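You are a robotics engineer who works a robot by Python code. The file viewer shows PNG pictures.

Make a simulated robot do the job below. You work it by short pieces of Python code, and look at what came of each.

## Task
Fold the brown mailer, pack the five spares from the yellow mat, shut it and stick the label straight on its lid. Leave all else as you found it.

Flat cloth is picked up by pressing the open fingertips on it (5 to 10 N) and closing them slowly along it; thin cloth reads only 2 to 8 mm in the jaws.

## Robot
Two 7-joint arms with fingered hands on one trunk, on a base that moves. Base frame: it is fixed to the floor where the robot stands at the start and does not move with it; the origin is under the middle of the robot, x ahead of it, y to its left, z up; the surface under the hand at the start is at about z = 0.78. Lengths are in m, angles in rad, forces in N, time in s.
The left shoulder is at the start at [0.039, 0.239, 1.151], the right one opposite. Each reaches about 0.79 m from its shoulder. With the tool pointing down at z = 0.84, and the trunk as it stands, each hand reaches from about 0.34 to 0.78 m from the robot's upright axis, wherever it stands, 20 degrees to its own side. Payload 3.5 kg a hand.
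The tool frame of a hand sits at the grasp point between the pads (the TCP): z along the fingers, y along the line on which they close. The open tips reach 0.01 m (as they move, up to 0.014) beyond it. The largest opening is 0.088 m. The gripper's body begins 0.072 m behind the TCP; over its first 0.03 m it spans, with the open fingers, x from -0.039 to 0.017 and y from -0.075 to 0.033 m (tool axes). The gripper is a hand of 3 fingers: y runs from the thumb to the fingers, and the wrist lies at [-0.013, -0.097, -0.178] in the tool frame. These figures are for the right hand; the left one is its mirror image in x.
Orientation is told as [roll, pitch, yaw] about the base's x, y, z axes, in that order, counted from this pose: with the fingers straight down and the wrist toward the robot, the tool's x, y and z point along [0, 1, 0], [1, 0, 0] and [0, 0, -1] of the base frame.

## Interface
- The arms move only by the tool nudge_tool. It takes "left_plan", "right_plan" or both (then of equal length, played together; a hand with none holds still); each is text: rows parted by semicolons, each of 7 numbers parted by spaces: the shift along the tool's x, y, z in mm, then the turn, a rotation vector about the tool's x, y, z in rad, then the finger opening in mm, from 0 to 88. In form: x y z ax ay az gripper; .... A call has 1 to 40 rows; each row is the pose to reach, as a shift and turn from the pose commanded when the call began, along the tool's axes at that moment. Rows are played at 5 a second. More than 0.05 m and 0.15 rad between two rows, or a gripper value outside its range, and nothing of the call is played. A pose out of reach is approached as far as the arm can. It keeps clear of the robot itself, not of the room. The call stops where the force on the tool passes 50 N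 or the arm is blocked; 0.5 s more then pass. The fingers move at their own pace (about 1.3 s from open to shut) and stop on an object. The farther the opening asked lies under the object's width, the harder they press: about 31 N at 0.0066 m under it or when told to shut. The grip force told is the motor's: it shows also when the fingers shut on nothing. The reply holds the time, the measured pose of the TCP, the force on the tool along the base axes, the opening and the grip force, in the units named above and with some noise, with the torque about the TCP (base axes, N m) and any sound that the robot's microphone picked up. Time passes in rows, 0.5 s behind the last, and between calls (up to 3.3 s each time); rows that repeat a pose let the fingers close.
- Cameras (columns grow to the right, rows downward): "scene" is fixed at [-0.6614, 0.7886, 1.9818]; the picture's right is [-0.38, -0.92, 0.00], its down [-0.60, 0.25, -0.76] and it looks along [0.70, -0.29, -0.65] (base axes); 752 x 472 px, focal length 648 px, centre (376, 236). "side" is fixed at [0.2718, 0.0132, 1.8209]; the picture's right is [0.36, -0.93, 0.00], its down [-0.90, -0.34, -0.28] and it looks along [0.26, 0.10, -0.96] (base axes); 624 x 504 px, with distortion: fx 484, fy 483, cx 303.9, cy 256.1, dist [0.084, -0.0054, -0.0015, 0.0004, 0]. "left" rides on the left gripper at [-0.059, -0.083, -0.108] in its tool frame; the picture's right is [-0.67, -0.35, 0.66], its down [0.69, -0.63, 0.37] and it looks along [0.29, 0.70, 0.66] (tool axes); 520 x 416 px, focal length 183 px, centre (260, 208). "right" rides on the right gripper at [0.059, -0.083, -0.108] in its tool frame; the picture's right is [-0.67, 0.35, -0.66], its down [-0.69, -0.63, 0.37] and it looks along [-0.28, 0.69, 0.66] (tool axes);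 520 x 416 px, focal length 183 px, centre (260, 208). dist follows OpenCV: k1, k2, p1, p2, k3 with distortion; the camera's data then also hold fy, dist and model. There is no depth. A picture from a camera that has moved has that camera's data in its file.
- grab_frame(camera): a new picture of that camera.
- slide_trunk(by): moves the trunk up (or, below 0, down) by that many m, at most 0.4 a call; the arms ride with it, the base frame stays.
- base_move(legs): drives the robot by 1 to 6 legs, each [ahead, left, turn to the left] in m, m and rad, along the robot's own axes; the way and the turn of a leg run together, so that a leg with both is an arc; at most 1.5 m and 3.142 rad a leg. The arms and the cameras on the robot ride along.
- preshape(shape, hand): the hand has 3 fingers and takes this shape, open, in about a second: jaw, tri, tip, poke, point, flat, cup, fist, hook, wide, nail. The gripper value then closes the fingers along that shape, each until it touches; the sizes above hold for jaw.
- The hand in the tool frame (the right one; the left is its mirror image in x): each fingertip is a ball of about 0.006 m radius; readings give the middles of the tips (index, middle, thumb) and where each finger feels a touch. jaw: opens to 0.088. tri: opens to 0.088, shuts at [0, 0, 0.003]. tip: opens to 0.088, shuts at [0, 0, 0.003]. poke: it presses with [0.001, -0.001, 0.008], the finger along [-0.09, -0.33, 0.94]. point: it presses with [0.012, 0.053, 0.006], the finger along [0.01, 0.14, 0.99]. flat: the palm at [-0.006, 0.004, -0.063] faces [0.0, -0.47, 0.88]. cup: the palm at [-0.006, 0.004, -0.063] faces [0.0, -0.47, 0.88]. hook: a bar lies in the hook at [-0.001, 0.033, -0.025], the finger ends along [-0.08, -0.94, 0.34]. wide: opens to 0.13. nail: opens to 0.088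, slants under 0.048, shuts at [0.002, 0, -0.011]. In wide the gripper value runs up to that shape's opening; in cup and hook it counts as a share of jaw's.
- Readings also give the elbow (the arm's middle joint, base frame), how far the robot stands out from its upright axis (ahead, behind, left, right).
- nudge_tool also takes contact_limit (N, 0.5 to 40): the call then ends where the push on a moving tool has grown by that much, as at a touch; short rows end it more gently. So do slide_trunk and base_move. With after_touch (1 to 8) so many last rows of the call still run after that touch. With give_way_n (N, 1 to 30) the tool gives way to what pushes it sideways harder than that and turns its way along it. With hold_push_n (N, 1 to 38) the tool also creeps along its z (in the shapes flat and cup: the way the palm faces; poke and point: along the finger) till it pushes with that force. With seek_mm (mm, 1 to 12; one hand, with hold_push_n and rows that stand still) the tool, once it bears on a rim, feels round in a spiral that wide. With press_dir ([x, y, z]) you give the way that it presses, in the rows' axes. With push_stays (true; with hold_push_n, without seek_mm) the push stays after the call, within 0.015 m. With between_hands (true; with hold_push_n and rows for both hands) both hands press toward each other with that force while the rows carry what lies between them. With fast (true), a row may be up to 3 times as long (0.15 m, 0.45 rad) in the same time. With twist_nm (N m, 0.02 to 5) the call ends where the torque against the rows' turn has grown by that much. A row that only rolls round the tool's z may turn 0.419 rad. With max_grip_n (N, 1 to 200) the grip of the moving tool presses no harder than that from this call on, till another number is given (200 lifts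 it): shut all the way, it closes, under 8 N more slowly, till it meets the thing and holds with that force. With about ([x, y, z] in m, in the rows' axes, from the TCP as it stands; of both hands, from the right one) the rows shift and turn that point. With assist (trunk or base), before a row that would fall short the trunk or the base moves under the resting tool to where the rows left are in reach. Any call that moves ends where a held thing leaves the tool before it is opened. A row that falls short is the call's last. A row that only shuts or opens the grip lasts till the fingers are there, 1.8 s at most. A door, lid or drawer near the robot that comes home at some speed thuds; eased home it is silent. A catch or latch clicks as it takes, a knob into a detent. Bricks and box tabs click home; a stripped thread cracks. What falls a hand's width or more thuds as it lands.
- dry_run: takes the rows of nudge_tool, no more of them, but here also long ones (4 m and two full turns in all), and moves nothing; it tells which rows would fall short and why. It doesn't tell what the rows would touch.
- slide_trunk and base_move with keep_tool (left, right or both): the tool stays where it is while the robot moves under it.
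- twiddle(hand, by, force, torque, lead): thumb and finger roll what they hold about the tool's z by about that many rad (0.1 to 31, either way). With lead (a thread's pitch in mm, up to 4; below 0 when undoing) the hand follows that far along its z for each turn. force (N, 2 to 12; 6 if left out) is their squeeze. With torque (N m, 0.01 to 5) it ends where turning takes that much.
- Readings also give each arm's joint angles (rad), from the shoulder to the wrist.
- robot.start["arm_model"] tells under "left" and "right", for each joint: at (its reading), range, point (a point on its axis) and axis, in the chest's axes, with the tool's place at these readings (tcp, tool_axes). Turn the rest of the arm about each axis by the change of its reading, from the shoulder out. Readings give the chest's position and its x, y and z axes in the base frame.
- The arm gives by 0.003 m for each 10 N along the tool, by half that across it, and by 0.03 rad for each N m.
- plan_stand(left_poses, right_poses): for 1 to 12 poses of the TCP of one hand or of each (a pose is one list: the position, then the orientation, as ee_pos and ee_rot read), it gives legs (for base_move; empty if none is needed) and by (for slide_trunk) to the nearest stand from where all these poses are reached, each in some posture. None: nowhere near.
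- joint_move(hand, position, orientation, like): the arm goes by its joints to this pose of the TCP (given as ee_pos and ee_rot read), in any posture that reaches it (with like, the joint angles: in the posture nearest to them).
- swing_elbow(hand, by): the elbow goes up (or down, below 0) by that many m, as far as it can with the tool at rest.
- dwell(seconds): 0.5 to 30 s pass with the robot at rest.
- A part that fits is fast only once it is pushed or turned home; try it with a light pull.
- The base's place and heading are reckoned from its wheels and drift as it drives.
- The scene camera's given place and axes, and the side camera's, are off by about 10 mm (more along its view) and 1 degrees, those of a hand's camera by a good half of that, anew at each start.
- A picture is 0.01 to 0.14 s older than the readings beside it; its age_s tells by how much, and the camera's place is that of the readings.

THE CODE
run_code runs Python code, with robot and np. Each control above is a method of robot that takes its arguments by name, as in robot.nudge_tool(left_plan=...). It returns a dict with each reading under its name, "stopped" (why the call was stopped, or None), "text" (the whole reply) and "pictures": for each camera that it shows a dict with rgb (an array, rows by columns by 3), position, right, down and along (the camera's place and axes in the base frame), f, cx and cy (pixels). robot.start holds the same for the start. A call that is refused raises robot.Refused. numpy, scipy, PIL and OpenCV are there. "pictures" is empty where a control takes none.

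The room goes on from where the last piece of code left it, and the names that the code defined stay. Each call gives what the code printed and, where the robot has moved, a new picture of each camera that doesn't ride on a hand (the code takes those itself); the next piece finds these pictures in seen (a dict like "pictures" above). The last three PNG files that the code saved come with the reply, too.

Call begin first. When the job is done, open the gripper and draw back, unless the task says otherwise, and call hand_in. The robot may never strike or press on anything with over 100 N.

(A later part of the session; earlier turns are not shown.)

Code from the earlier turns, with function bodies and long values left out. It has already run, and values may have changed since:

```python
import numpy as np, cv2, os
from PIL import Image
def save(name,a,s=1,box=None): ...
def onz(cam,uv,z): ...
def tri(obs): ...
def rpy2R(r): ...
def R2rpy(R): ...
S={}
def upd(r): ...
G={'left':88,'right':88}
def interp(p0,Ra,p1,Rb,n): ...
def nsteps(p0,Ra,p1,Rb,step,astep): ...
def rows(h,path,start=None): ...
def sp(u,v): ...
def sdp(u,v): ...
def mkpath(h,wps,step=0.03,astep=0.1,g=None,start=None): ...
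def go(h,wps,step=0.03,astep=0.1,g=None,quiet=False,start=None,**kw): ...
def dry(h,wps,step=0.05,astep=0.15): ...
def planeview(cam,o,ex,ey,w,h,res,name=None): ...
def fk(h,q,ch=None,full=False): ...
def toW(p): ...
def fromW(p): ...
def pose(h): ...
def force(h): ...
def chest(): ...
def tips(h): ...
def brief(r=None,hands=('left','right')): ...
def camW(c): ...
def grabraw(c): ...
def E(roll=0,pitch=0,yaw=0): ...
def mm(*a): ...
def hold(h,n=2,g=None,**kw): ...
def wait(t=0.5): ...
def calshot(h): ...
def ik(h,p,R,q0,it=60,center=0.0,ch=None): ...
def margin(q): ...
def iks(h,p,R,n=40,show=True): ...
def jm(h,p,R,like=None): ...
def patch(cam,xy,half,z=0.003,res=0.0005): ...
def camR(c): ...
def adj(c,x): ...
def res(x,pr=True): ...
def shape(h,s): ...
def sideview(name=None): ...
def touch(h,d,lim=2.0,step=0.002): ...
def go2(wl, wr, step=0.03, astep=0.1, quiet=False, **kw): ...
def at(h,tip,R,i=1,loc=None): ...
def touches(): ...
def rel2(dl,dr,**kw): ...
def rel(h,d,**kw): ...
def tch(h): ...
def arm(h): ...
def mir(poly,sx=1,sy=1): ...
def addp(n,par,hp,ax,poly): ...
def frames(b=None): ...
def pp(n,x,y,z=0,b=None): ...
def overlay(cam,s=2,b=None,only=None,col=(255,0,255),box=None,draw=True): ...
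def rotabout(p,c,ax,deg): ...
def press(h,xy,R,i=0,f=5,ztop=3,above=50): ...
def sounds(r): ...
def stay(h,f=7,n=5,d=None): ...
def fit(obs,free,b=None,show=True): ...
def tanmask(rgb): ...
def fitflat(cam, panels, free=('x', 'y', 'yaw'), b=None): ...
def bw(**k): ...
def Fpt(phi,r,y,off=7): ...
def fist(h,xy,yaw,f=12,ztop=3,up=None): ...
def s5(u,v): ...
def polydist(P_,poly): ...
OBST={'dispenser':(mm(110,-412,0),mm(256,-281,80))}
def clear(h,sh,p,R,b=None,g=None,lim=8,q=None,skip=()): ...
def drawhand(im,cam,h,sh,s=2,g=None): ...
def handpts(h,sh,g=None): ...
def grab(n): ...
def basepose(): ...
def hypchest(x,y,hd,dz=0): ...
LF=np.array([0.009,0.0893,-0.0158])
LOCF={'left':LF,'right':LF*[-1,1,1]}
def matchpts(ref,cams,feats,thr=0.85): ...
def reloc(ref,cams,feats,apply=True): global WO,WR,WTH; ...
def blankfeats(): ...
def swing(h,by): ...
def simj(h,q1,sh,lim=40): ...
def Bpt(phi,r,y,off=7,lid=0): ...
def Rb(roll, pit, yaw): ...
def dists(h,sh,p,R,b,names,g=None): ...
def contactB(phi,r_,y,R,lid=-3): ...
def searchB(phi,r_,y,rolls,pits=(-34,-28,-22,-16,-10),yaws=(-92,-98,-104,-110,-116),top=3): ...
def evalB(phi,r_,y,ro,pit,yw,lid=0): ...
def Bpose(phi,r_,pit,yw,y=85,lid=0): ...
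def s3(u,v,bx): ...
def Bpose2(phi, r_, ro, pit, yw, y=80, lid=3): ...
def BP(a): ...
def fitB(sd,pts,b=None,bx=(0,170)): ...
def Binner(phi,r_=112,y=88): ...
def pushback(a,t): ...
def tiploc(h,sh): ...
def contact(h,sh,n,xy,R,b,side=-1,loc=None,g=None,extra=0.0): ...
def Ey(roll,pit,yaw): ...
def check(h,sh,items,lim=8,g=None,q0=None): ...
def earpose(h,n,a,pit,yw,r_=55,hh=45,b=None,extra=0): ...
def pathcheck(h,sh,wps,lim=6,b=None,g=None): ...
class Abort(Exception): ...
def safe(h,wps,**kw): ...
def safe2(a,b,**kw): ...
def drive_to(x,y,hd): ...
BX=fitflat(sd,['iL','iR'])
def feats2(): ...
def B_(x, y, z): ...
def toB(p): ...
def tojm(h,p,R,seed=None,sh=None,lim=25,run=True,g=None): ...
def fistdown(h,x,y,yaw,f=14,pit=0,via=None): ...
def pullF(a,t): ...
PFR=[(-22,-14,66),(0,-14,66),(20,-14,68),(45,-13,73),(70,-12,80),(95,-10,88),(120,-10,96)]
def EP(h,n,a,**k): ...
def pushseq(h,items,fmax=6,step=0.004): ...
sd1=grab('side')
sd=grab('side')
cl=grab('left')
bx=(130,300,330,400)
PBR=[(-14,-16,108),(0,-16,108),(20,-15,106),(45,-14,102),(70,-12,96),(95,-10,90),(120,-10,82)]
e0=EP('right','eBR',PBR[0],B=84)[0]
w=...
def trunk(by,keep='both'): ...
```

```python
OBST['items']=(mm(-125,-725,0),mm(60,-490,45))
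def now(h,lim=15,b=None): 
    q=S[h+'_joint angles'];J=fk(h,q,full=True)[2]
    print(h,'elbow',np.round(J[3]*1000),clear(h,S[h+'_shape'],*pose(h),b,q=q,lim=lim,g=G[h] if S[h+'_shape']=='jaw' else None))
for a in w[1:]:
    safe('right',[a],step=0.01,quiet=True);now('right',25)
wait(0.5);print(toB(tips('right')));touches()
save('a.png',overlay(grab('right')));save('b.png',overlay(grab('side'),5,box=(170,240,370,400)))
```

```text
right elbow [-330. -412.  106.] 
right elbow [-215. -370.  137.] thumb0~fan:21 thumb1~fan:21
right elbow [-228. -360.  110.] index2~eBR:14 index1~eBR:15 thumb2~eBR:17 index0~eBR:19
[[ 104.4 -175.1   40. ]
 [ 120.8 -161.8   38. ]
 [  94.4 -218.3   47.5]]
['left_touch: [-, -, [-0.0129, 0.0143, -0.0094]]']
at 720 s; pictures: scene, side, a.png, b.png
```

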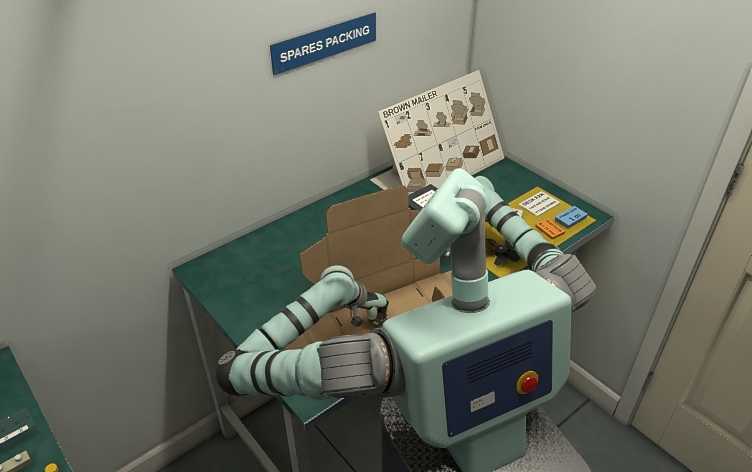

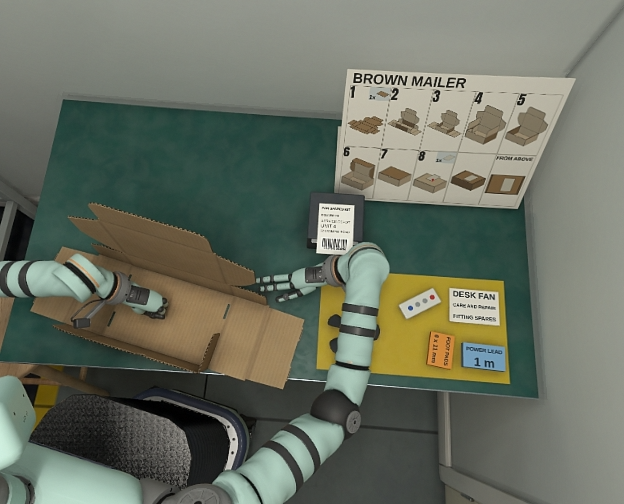

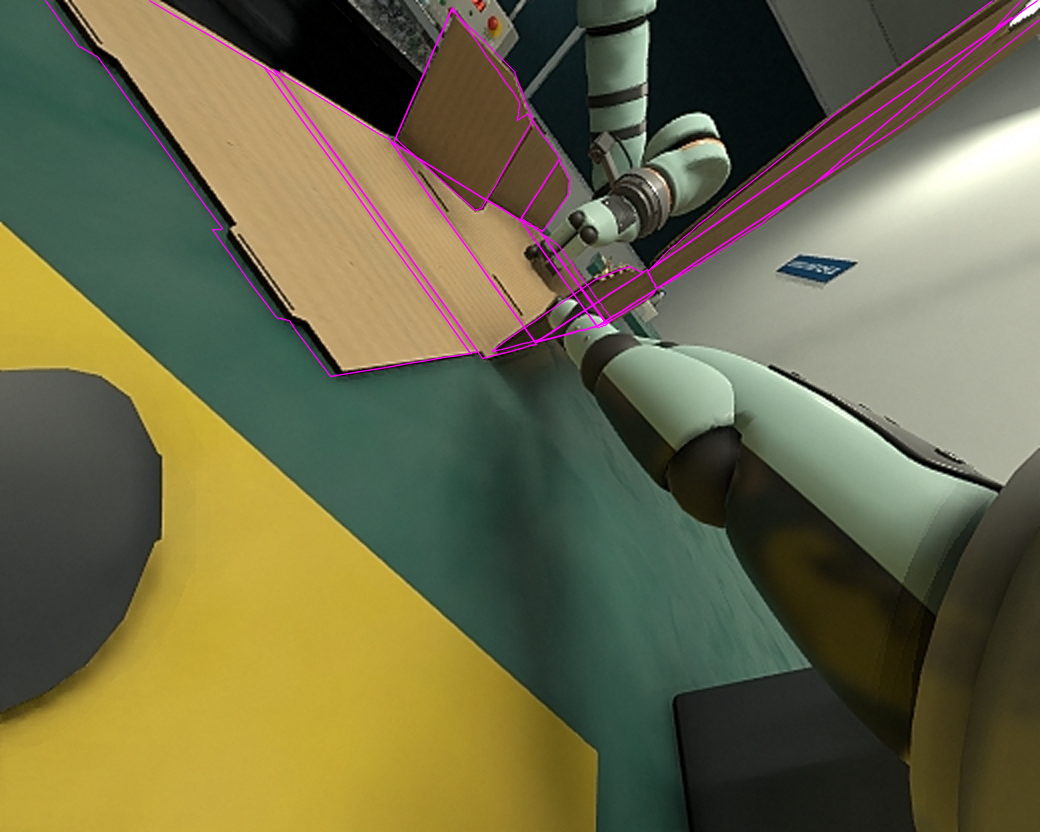

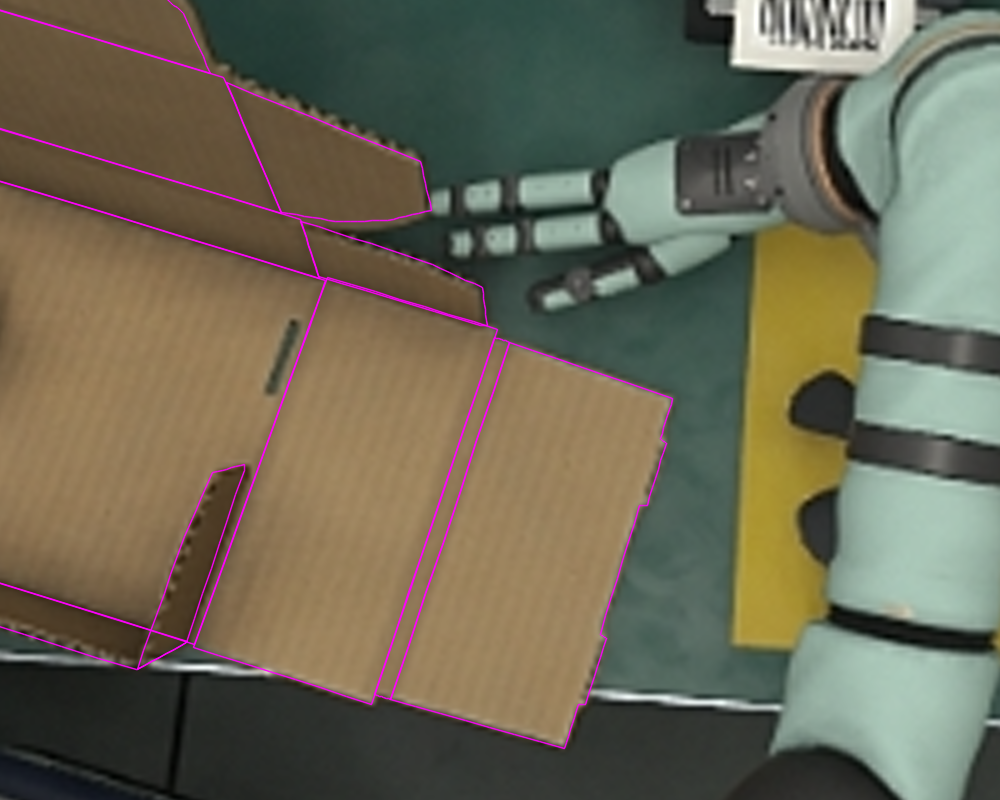

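```python
pushseq('right',[(a,EP('right','eBR',a,B=F_)[0]) for a,F_ in zip(PBR[1:5],(85,91,91,91))]);now('right',15,bw(B=91,eBR=70))
cl=grab('left');sd=grab('side');b=bw(B=91,eBR=70)
save('a.png',overlay(cl,2,b));save('b.png',overlay(sd,5,b,box=(130,240,330,400)))
```

```text
(0, -16, 108) [ 0.6  0.5 -0.3] [ 0.3  0.3 13.8] None
(20, -15, 106) [ 1.6 -0.7 -0.4] [-1.4 -0.4 14.9] [[0.0129, 0.0861, -0.0214], None, None]
(45, -14, 102) [ 0.4 -0.7 -0.8] [-1.5  1.2 12.6] [[0.0173, 0.0881, -0.0221], None, None]
(70, -12, 96) [ 1.2 -1.8 -0.2] [-1.   0.4 13.9] [None, [-0.0042, 0.0955, -0.0163], None]
right elbow [-342. -381.   64.] middle2~eBR:-2 index2~eBR:3 middle1~eBR:9 index1~eBR:12
at 728 s; pictures: scene, side, a.png, b.png
```

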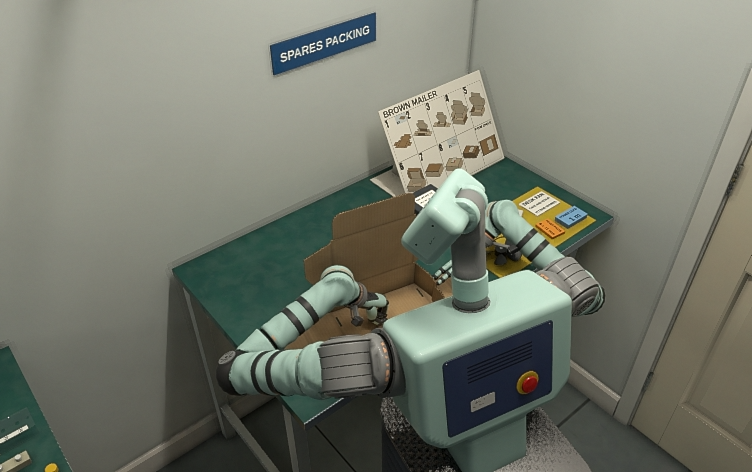

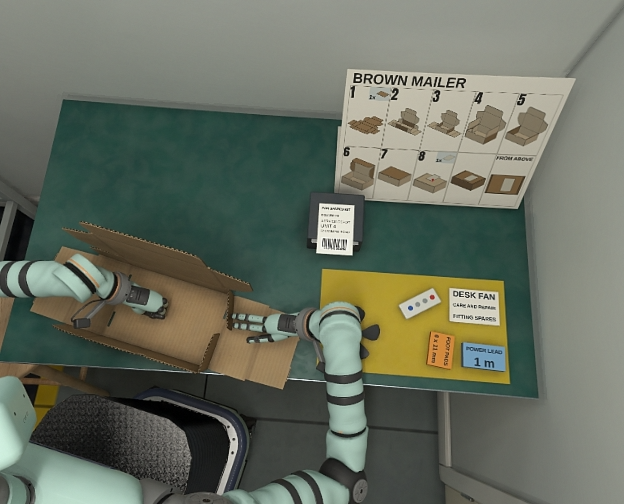

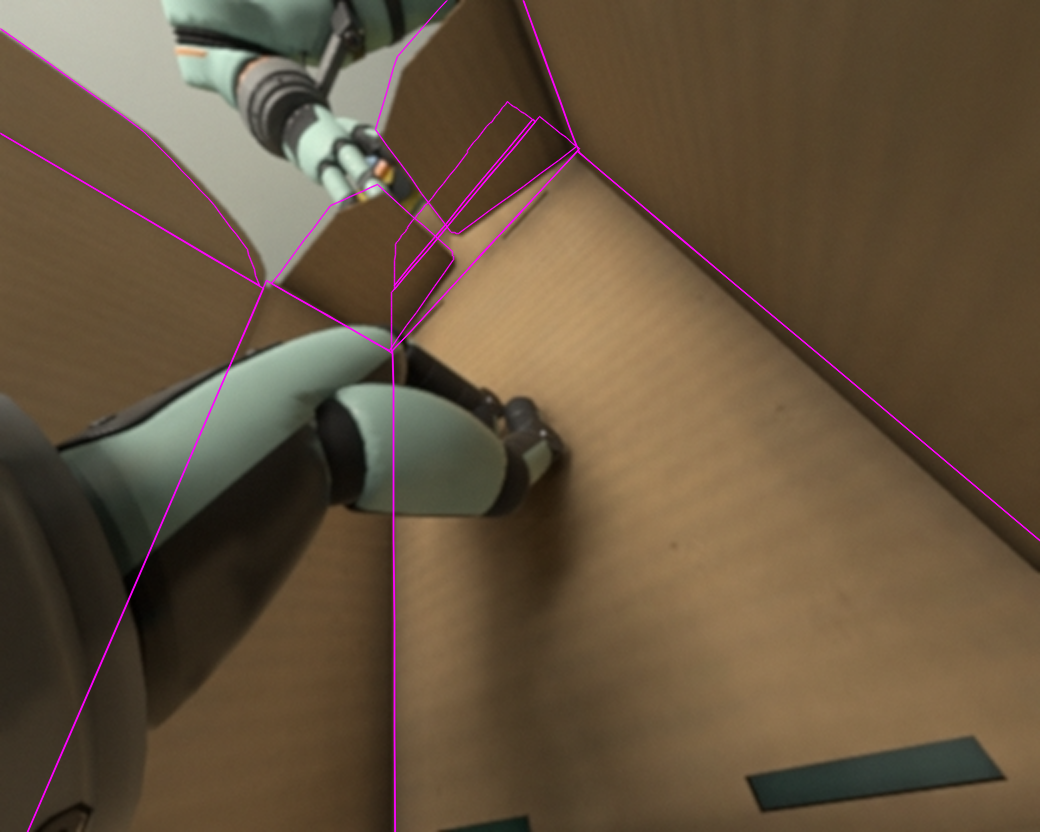

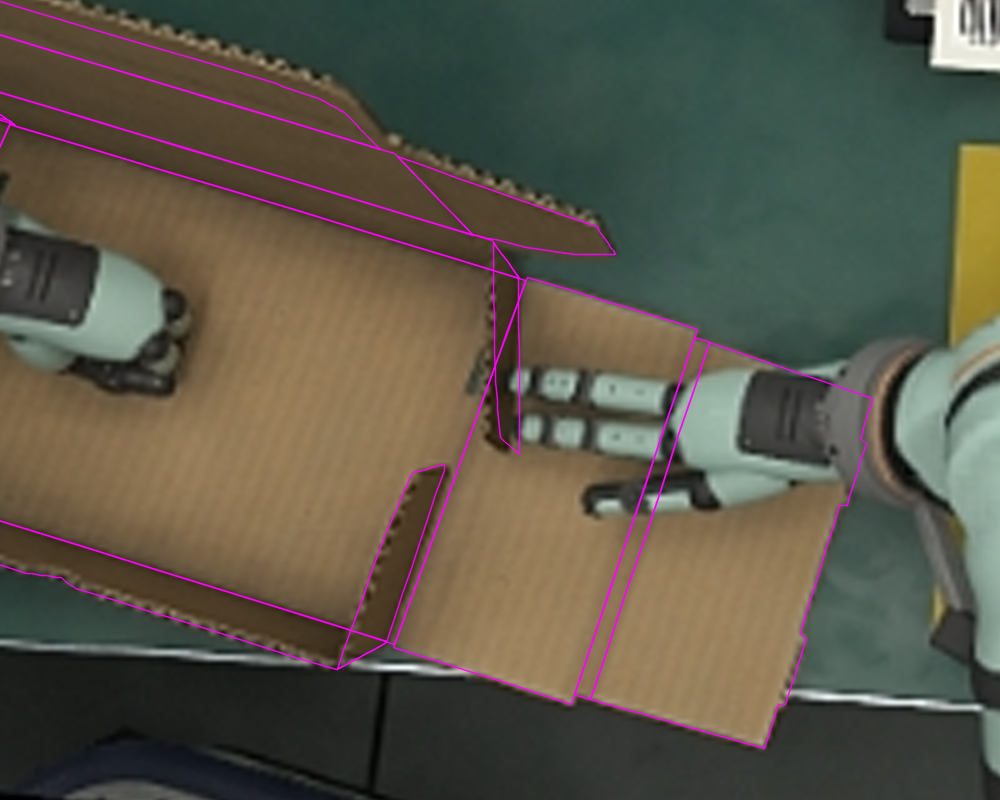

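```python
pushseq('right',[(a,EP('right','eBR',a,B=88)[0]) for a in PBR[5:]]);now('right',15,bw(B=88,eBR=120))
wait(2.5);sd1=grab('side')
safe('right',[EP('right','eBR',a,B=88)[0] for a in [(95,-10,90),(65,-12,92)]],step=0.003,astep=0.02,quiet=True);wait(1);touches()
sd=grab('side');cl=grab('left');bx=(130,250,330,380)
save('a.png',np.vstack([overlay(sd1,5,bw(B=85,eBR=120),box=bx),overlay(sd,5,bw(B=85,eBR=90),box=bx)]));save('b.png',overlay(cl,2,bw(B=85,eBR=90)))
```

```text
(95, -10, 90) [ 0.4 -0.7  0.4] [-0.2 -0.1 13.2] [None, [-0.0129, 0.096, -0.0158], None]
(120, -10, 82) [-0.8 -0.9 -0.2] [-0.3  1.4 14.2] [None, [-0.0119, 0.0963, -0.0164], None]
right elbow [-360. -358.   39.] middle2~eBR:0 middle1~eBR:10 thumb2~eFR:10
['left_touch: [-, -, [-0.0125, 0.0132, -0.0112]]']
at 739 s; pictures: scene, side, a.png, b.png
```

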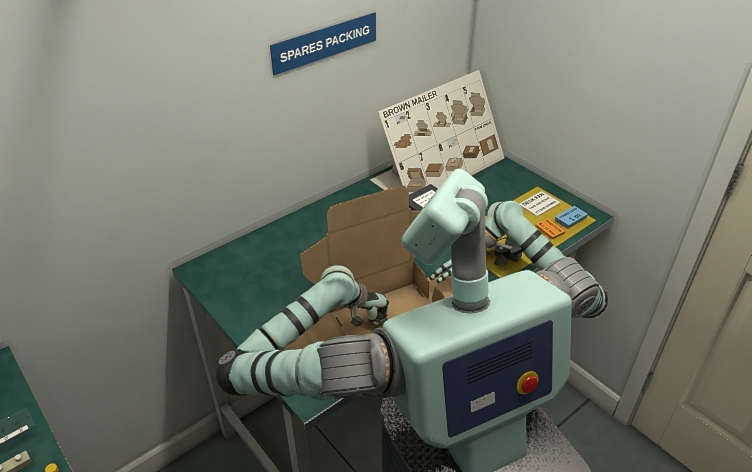

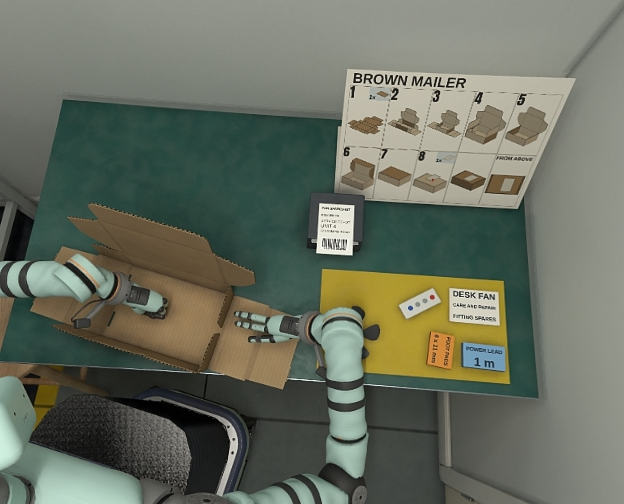

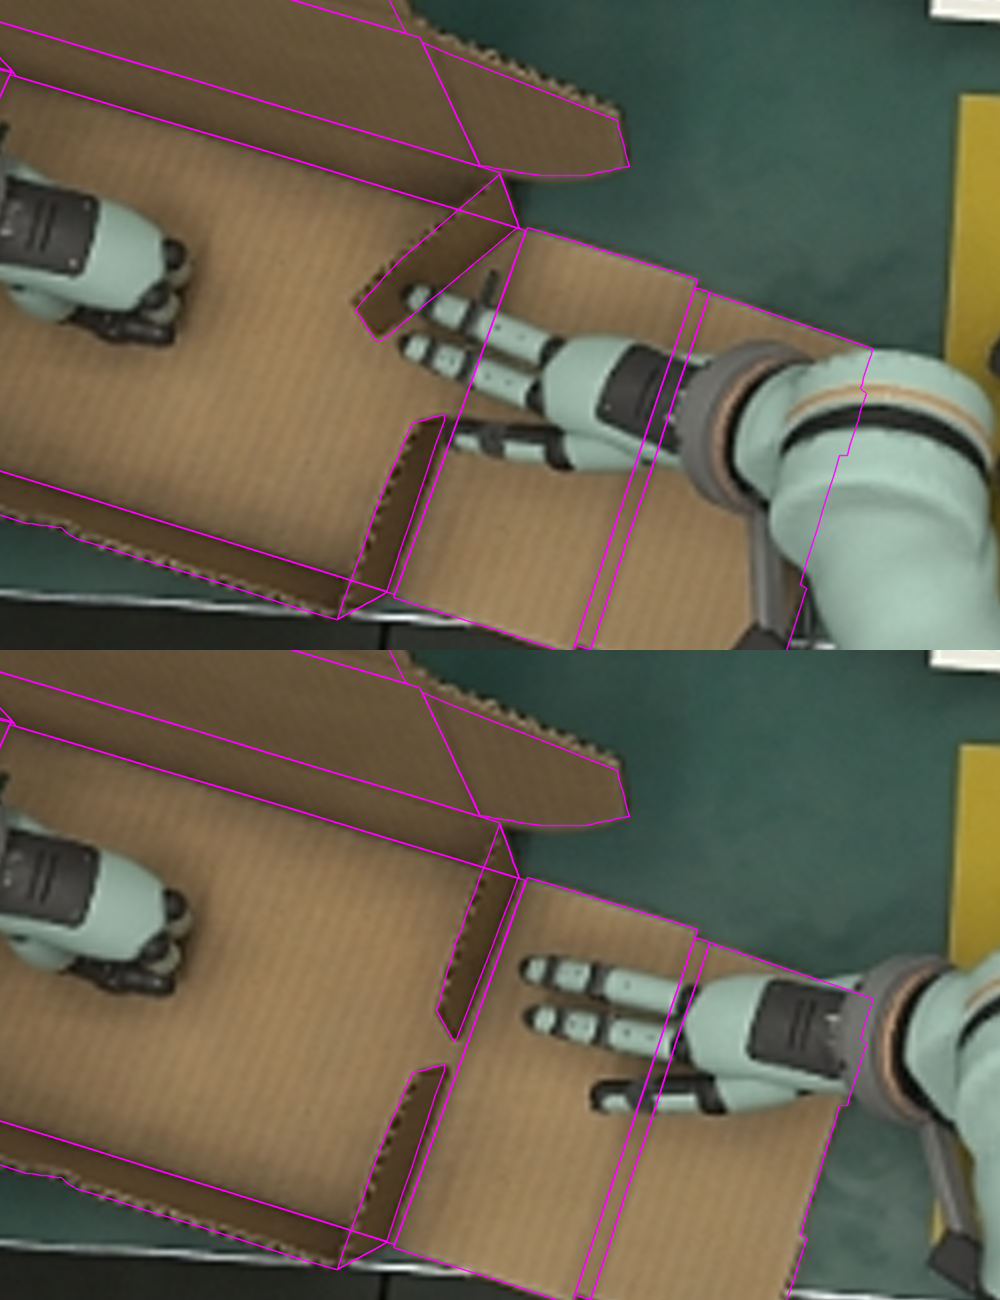

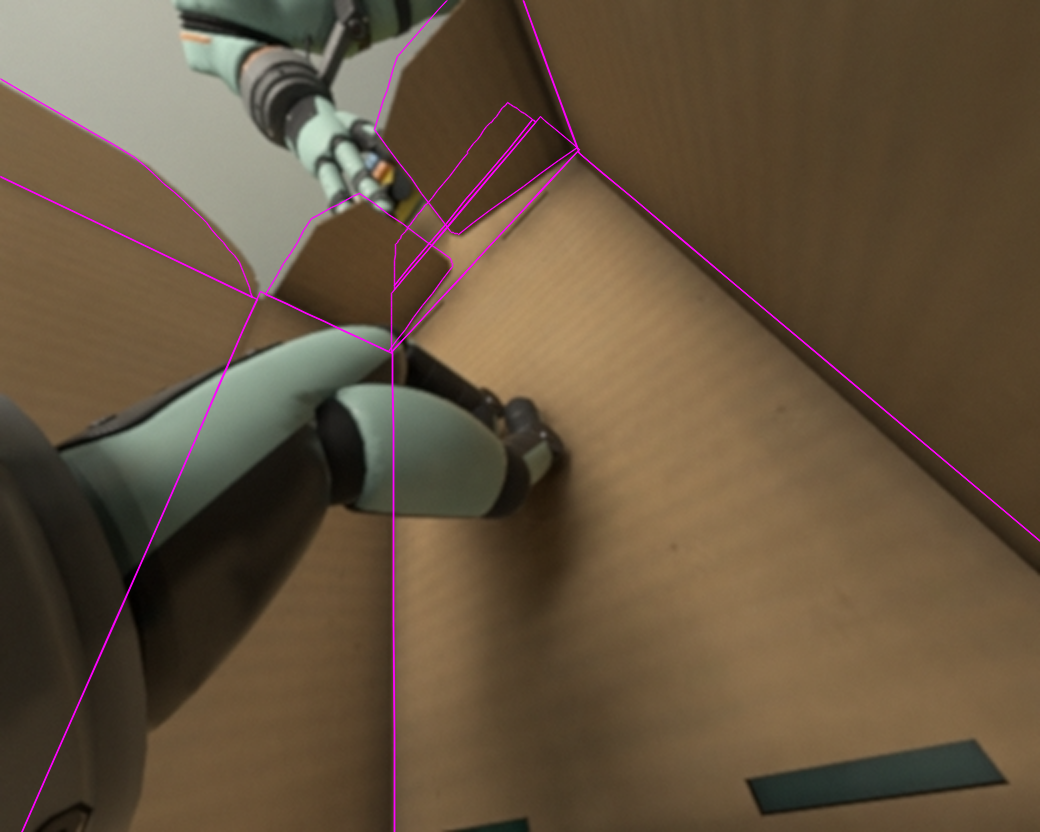

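```python
BX.update(B=84,eBR=90)
wl=[(B_(0,40,60),Ey(0,0,-80)),(B_(-5,170,75),Ey(0,0,-82)),(B_(-10,290,70),Ey(0,-5,-85))]
wr=[at('right',B_(10,-190,100),Ey(0,-8,88),loc=LOCF['right']),(B_(0,-230,125),Ey(0,0,80))]
print(pathcheck('left','fist',wl),dry('left',wl));print(pathcheck('right','flat',wr),dry('right',wr))
safe('left',wl,step=0.015);now('left');safe('right',wr,step=0.015);now('right');arm('right');arm('left')
shape('left','flat');shape('right','fist')
wr=[(B_(0,-120,120),Ey(0,8,70)),(B_(5,-25,100),Ey(0,10,60)),(B_(5,-25,-8),Ey(0,10,60))]
print(pathcheck('right','fist',wr,lim=10,b=bw(z=-50)),dry('right',wr));print(clear('right','fist',*wr[-1],lim=20))
```

```text
0 every row is in reach
left fingertips at the last pose, as now bent (base frame): [[0.306, 0.639, 0.895], [0.319, 0.643, 0.895], [0.298, 0.616, 0.865]]
0 every row is in reach
right fingertips at the last pose, as now bent (base frame): [[0.353, 0.195, 0.925], [0.372, 0.2, 0.921], [0.325, 0.163, 0.943]]
left p [ 12.9 288.3  67. ] rpy [ -0.2  -4.5 -98.3] F [-0.5 -0.5  0.4] w 0.0 gf 0.1
left elbow [-179.  580.  253.] 
right p [-100.  -223.1  125.8] rpy [ 0.1  0.  67. ] F [ 0.5 -0.7  0.1] w 0.0002 gf 0.1
right elbow [-341. -442.  161.] 
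right q [0.634, 1.119, 0.003, 2.224, 2.344, -1.869, 0.154] elbow [-341. -442.  161.] wrist [-127. -317.  306.]
left q [0.204, 1.52, -0.01, 2.077, 2.48, -1.332, -0.691] elbow [-179.  580.  252.] wrist [ 40. 394. 240.]
  ! [-47. -23.  -8.] thumb2~table:-2 middle0~table:3 middle1~table:3 index0~table:6 index1~table:6 thumb1~table:6
1 every row is in reach
right fingertips at the last pose, as now bent (base frame): [[0.345, 0.322, 0.818], [0.354, 0.314, 0.814], [0.34, 0.344, 0.784]]
thumb2~base:-5 thumb2~table:-2 middle0~base:0 middle1~base:0 index0~base:3 index1~base:3 middle0~table:3 middle1~table:3 thumb1~base:3 index0~table:6 index1~table:6 thumb1~table:6 middle2~base:9 index2~base:11 middle2~table:12 index2~table:14
at 749 s; pictures: scene, side
```

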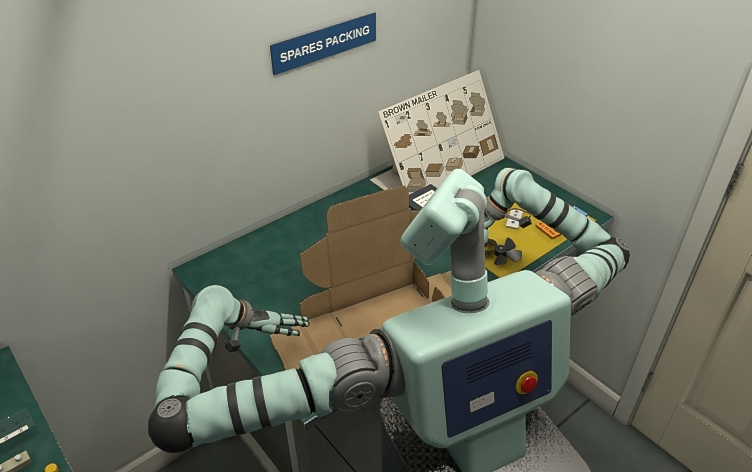

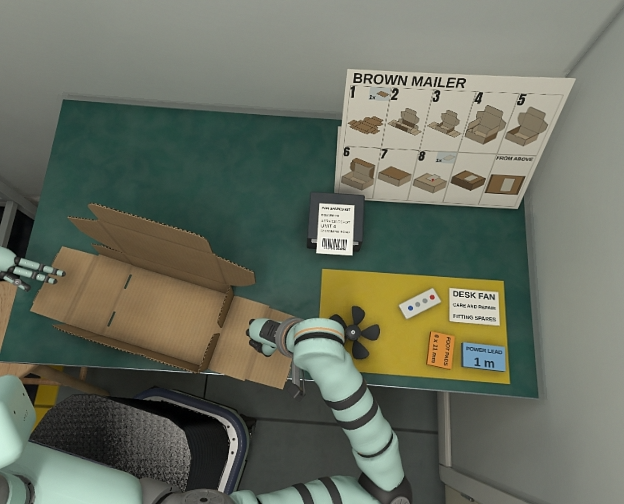

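```python
print(pathcheck('right','fist',wr[:2],lim=10))
fistdown('right',5,-25,60,pit=10,via=wr[:2]);now('right',20);touches()
mirr=lambda L:[(a,p_,-y) for a,p_,y in L]
PBL=mirr(PBR);PFL=mirr(PFR)
sd=grab('side');BX=fitflat(sd,['iL','iR']);BX['eBL']=2;BX['eFL']=2
e0=EP('left','eBL',PBL[0],B=84)[0]
w=[at('left',B_(60,235,55),Ey(0,-16,-100),loc=LF),(e0[0]-e0[1][:,1]*0.05+mm(0,0,15),e0[1]),e0]
t=dry('left',w+[EP('left','eBL',a,B=90)[0] for a in PBL[1:]]);print(pathcheck('left','flat',w),t)
if 'every row' in t:
    for a in w: safe('left',[a],step=0.01,quiet=True);now('left',25)
    wait(0.5);arm('left')
save('a.png',overlay(grab('right')));save('b.png',overlay(grab('side'),5,box=(0,190,200,350)))
```

```text
0
right holds [-2.8 -5.  15.2] [  5.  -25.   -5.6]
right elbow [-207. -328.   99.] thumb2~base:-2 thumb2~table:1 middle0~base:3 middle1~base:3 index0~base:6 index1~base:6 middle0~table:6 middle1~table:6 thumb1~base:6 index0~table:9 index1~table:9 thumb1~table:9 middle2~base:12 index2~base:13 middle2~table:15 index2~table:16
['right_touch: [-, -, [0.013, 0.0211, -0.012]]']
{'x': -45.94, 'y': 2.65, 'yaw': -13.44} 33 rms 0.34
0 every row is in reach
left fingertips at the last pose, as now bent (base frame): [[0.347, 0.447, 0.826], [0.367, 0.444, 0.819], [0.316, 0.478, 0.838]]
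left elbow [-109.  523.  176.] 
left elbow [-26. 420. 170.] 
left elbow [-39. 429. 155.] index2~eBL:17 index1~eBL:19 thumb2~eBL:19 index0~eBL:24
left q [0.991, 0.906, -0.541, 1.145, 2.658, -2.0, -0.944] elbow [-39. 429. 155.] wrist [227. 320. 146.]
at 767 s; pictures: scene, side, a.png, b.png
```

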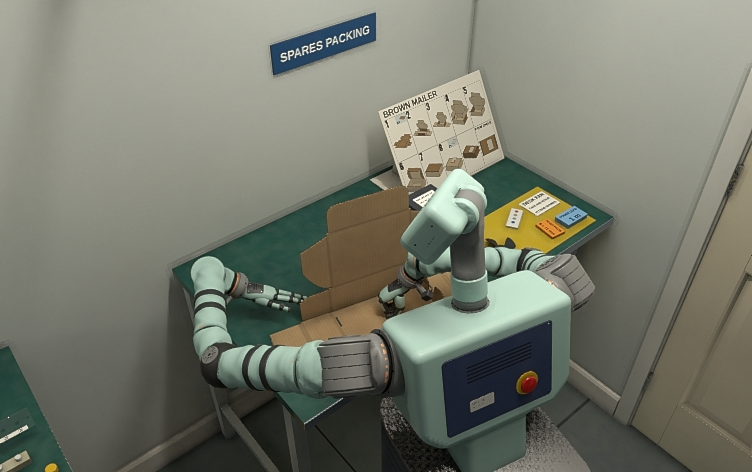

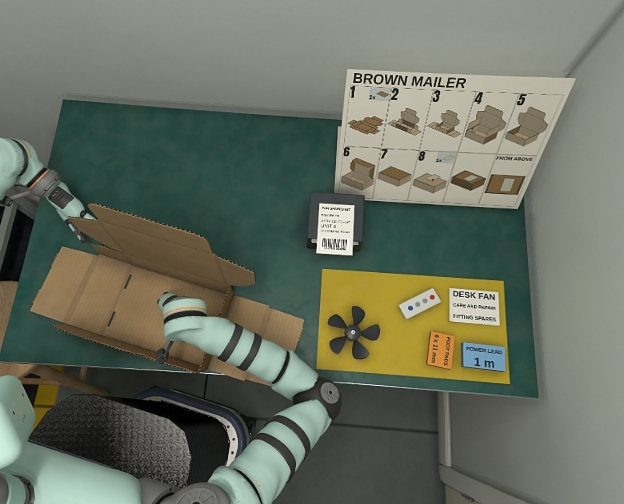

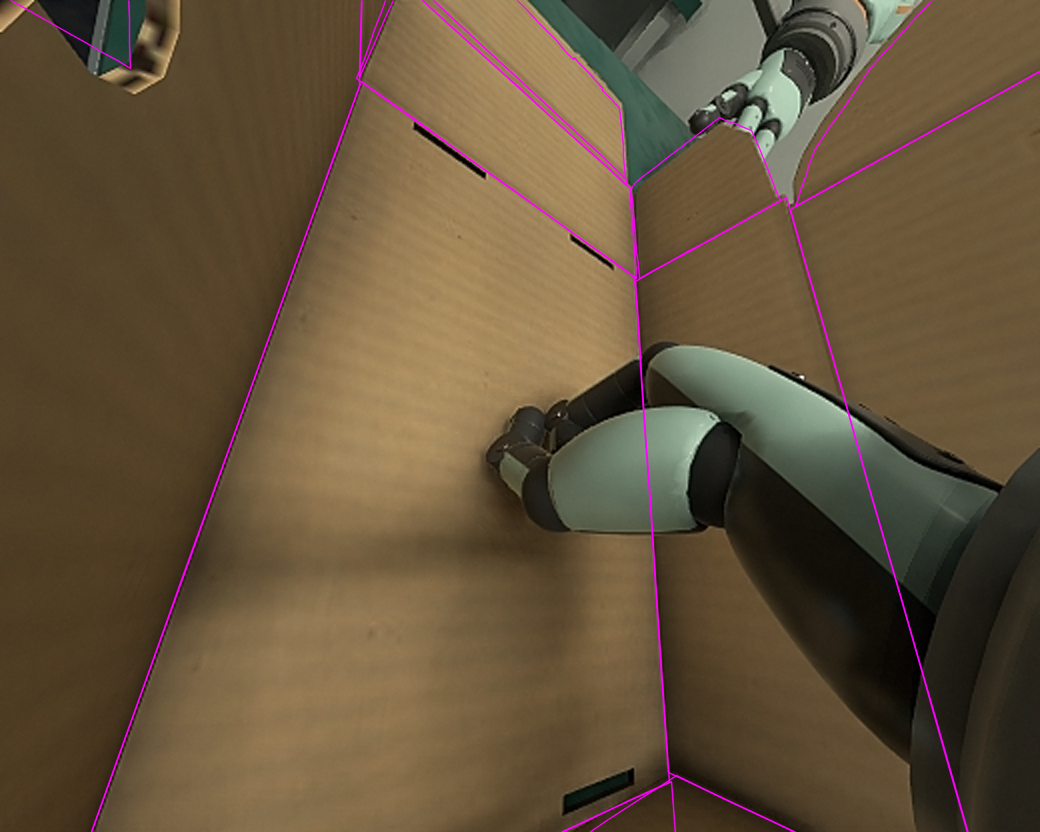

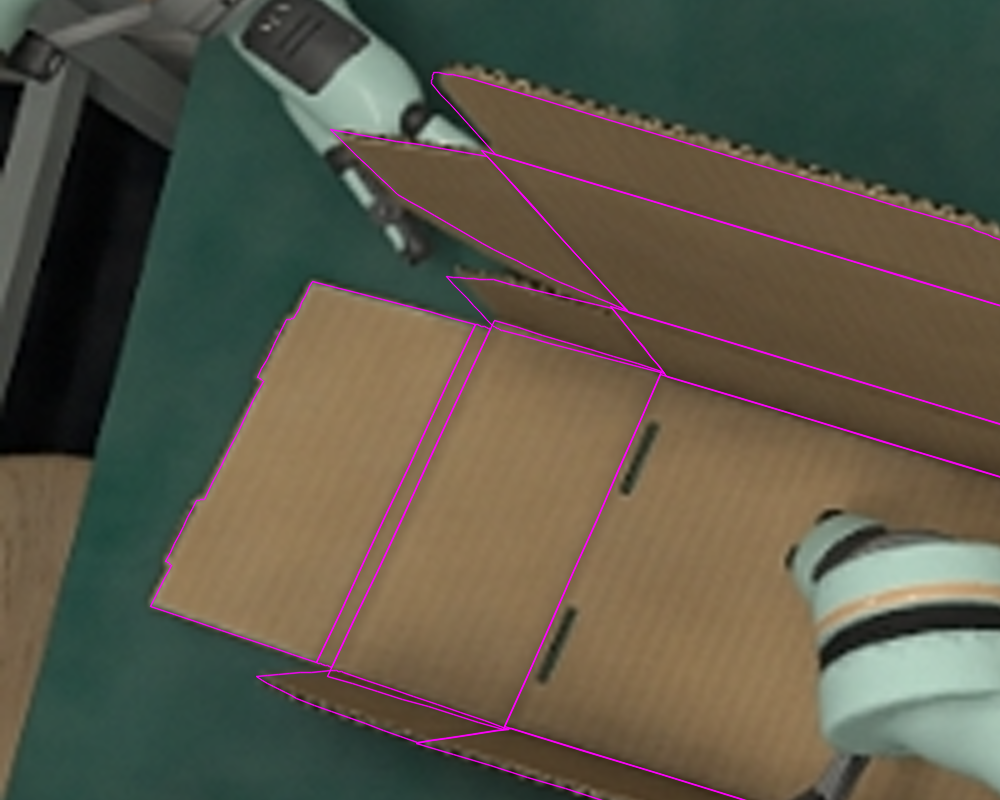

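```python
pushseq('left',[(a,EP('left','eBL',a,B=F_)[0]) for a,F_ in zip(PBL[1:],(85,91,91,91,88,88))]);now('left',15,bw(B=88,eBL=120))
wait(2.5);sd1=grab('side')
safe('left',[EP('left','eBL',a,B=88)[0] for a in [(95,-10,-90),(65,-12,-92)]],step=0.003,astep=0.02,quiet=True);wait(1);touches()
sd=grab('side');cr=grab('right');bx=(20,220,220,350)
save('a.png',np.vstack([overlay(sd1,5,bw(B=85,eBL=120),box=bx),overlay(sd,5,bw(B=84,eBL=90),box=bx)]));save('b.png',overlay(cr,2,bw(B=84,eBL=90)))
```

```text
(0, -16, -108) [ 0.6 -0.1  0.1] [-2.  -2.3 15.7] None
(20, -15, -106) [-0.1  0.8 -0.2] [-0.1 -1.8 14.8] [[-0.0139, 0.0872, -0.0202], None, None]
(45, -14, -102) [-0.2  0.4  0.5] [ 0.4 -2.9 14.9] [[-0.0126, 0.0886, -0.0221], None, None]
(70, -12, -96) [ 0.7  0.8 -0.8] [-0.3 -3.8 13.7] [None, [0.0062, 0.0931, -0.0144], None]
(95, -10, -90) [-0.3  0.7  1.3] [ 0.9 -1.2 13.5] [None, [0.0132, 0.0971, -0.017], None]
(120, -10, -82) [ 0.3  1.2 -0.1] [ 0.1 -3.  14.7] [None, [0.0129, 0.0962, -0.0154], None]
left elbow [-137.  530.  147.] middle2~eBL:0 middle1~eBL:10
['right_touch: [-, -, [0.0128, 0.0197, -0.0123]]']
at 787 s; pictures: scene, side, a.png, b.png
```

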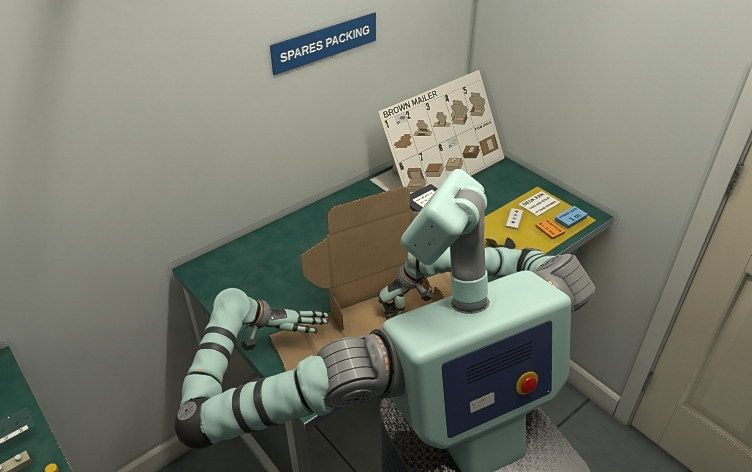

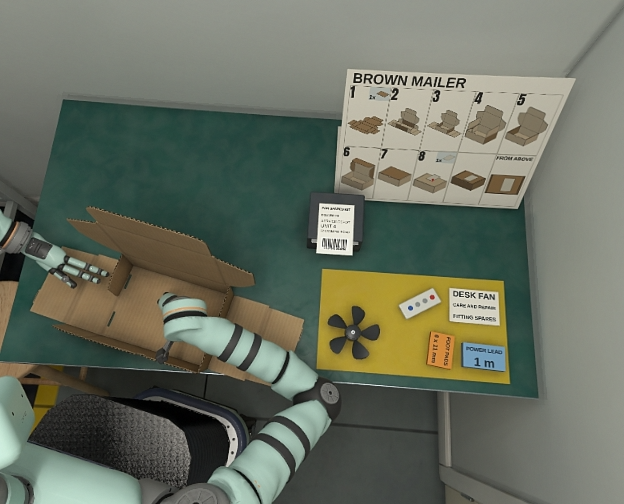

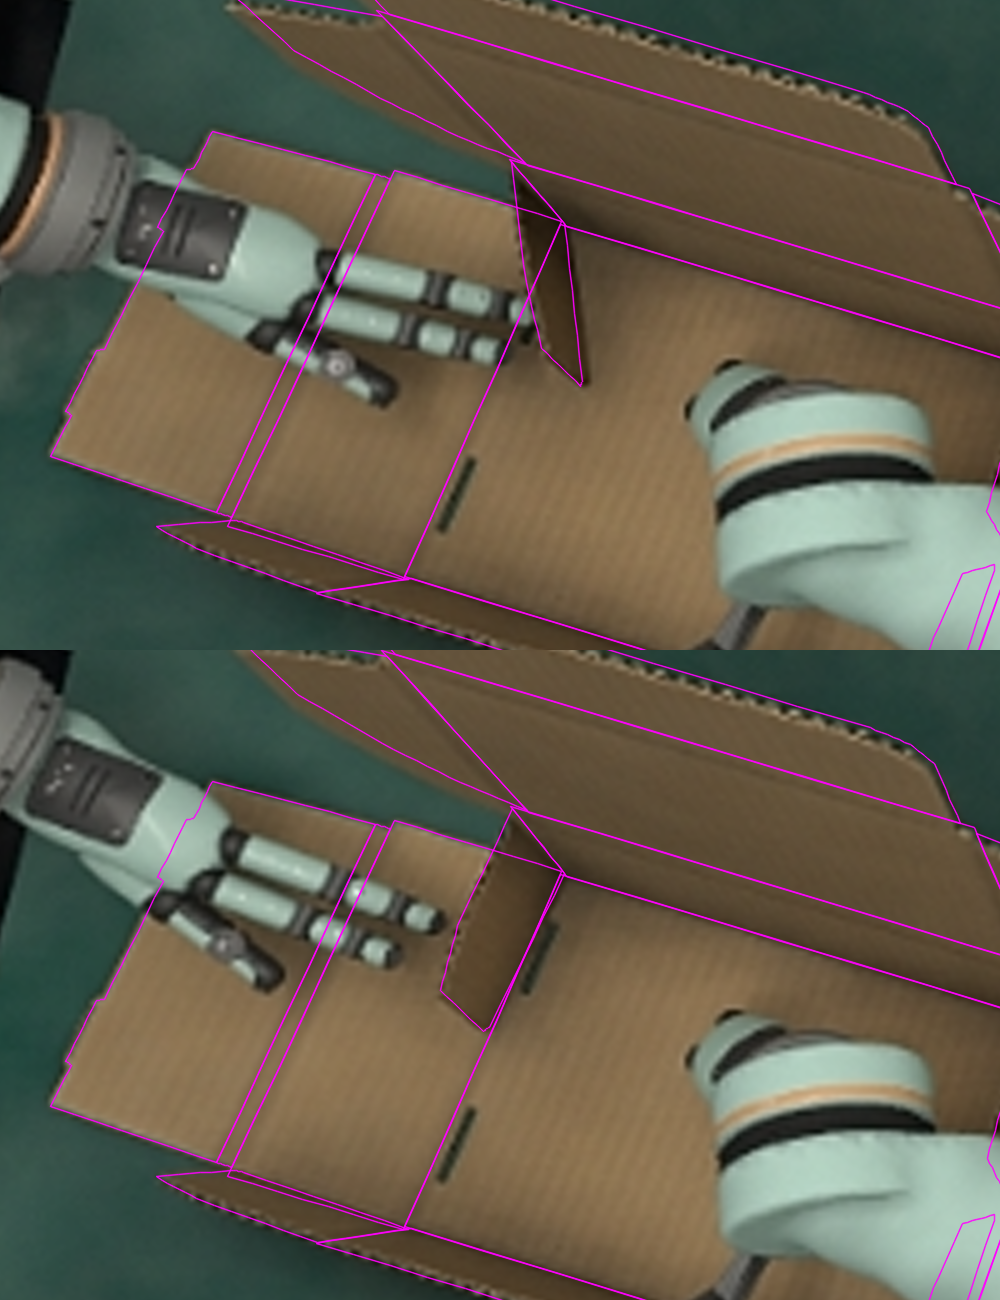

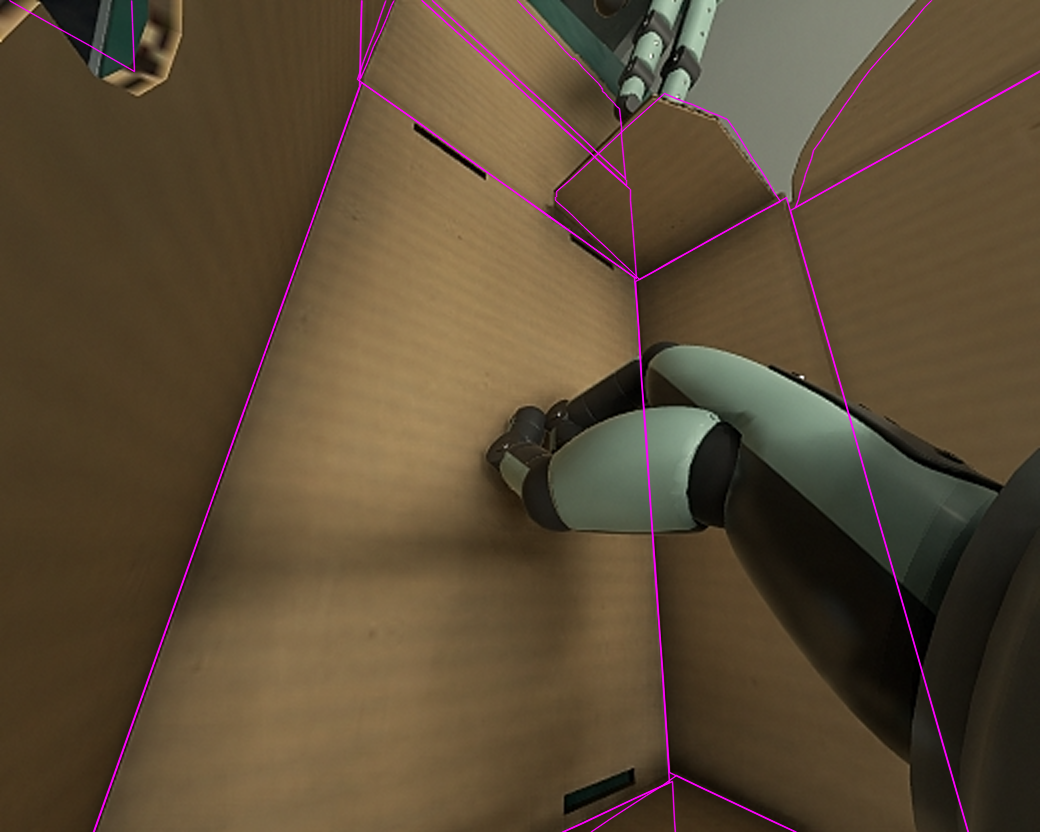

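```python
BX['eBL']=90;BX['B']=85
c=grab('side');Image.fromarray(overlay(c,2)).save('a.png')
c2=grab('scene');Image.fromarray(overlay(c2,3,box=(150,100,560,400),draw=False)).save('b.png')
c3=grab('left');Image.fromarray(overlay(c3,2)).save('c.png')
brief();arm('left');arm('right');print(basepose(),chest()[0])
print(PFR if 'PFR' in globals() else None, PFL if 'PFL' in globals() else None)
```

```text
left p [ 37.9 217.8   9.3] rpy [   0.3  -11.7 -105.4] F [-0.4  0.2  1.2] w 0.0 gf 0.0
right p [-45.8 -22.8  -5.1] rpy [ 0.2  9.2 46.6] F [-0.8 -0.4 15.8] w 0.0002 gf 0.0
left q [0.517, 1.166, -0.314, 1.904, 2.342, -1.445, -0.717] elbow [-132.  531.  155.] wrist [ 83. 340. 167.]
right q [0.998, 0.616, -0.864, 2.145, 1.421, -1.784, 0.918] elbow [-206. -326.   99.] wrist [-85. -81. 187.]
(array([-0.435,  0.09 ]), np.float64(-13.555021414709126)) [-0.3899  0.0797  0.2797]
[(-22, -14, 66), (0, -14, 66), (20, -14, 68), (45, -13, 73), (70, -12, 80), (95, -10, 88), (120, -10, 96)] [(-22, -14, -66), (0, -14, -66), (20, -14, -68), (45, -13, -73), (70, -12, -80), (95, -10, -88), (120, -10, -96)]
at 787 s; pictures: a.png, b.png, c.png
```

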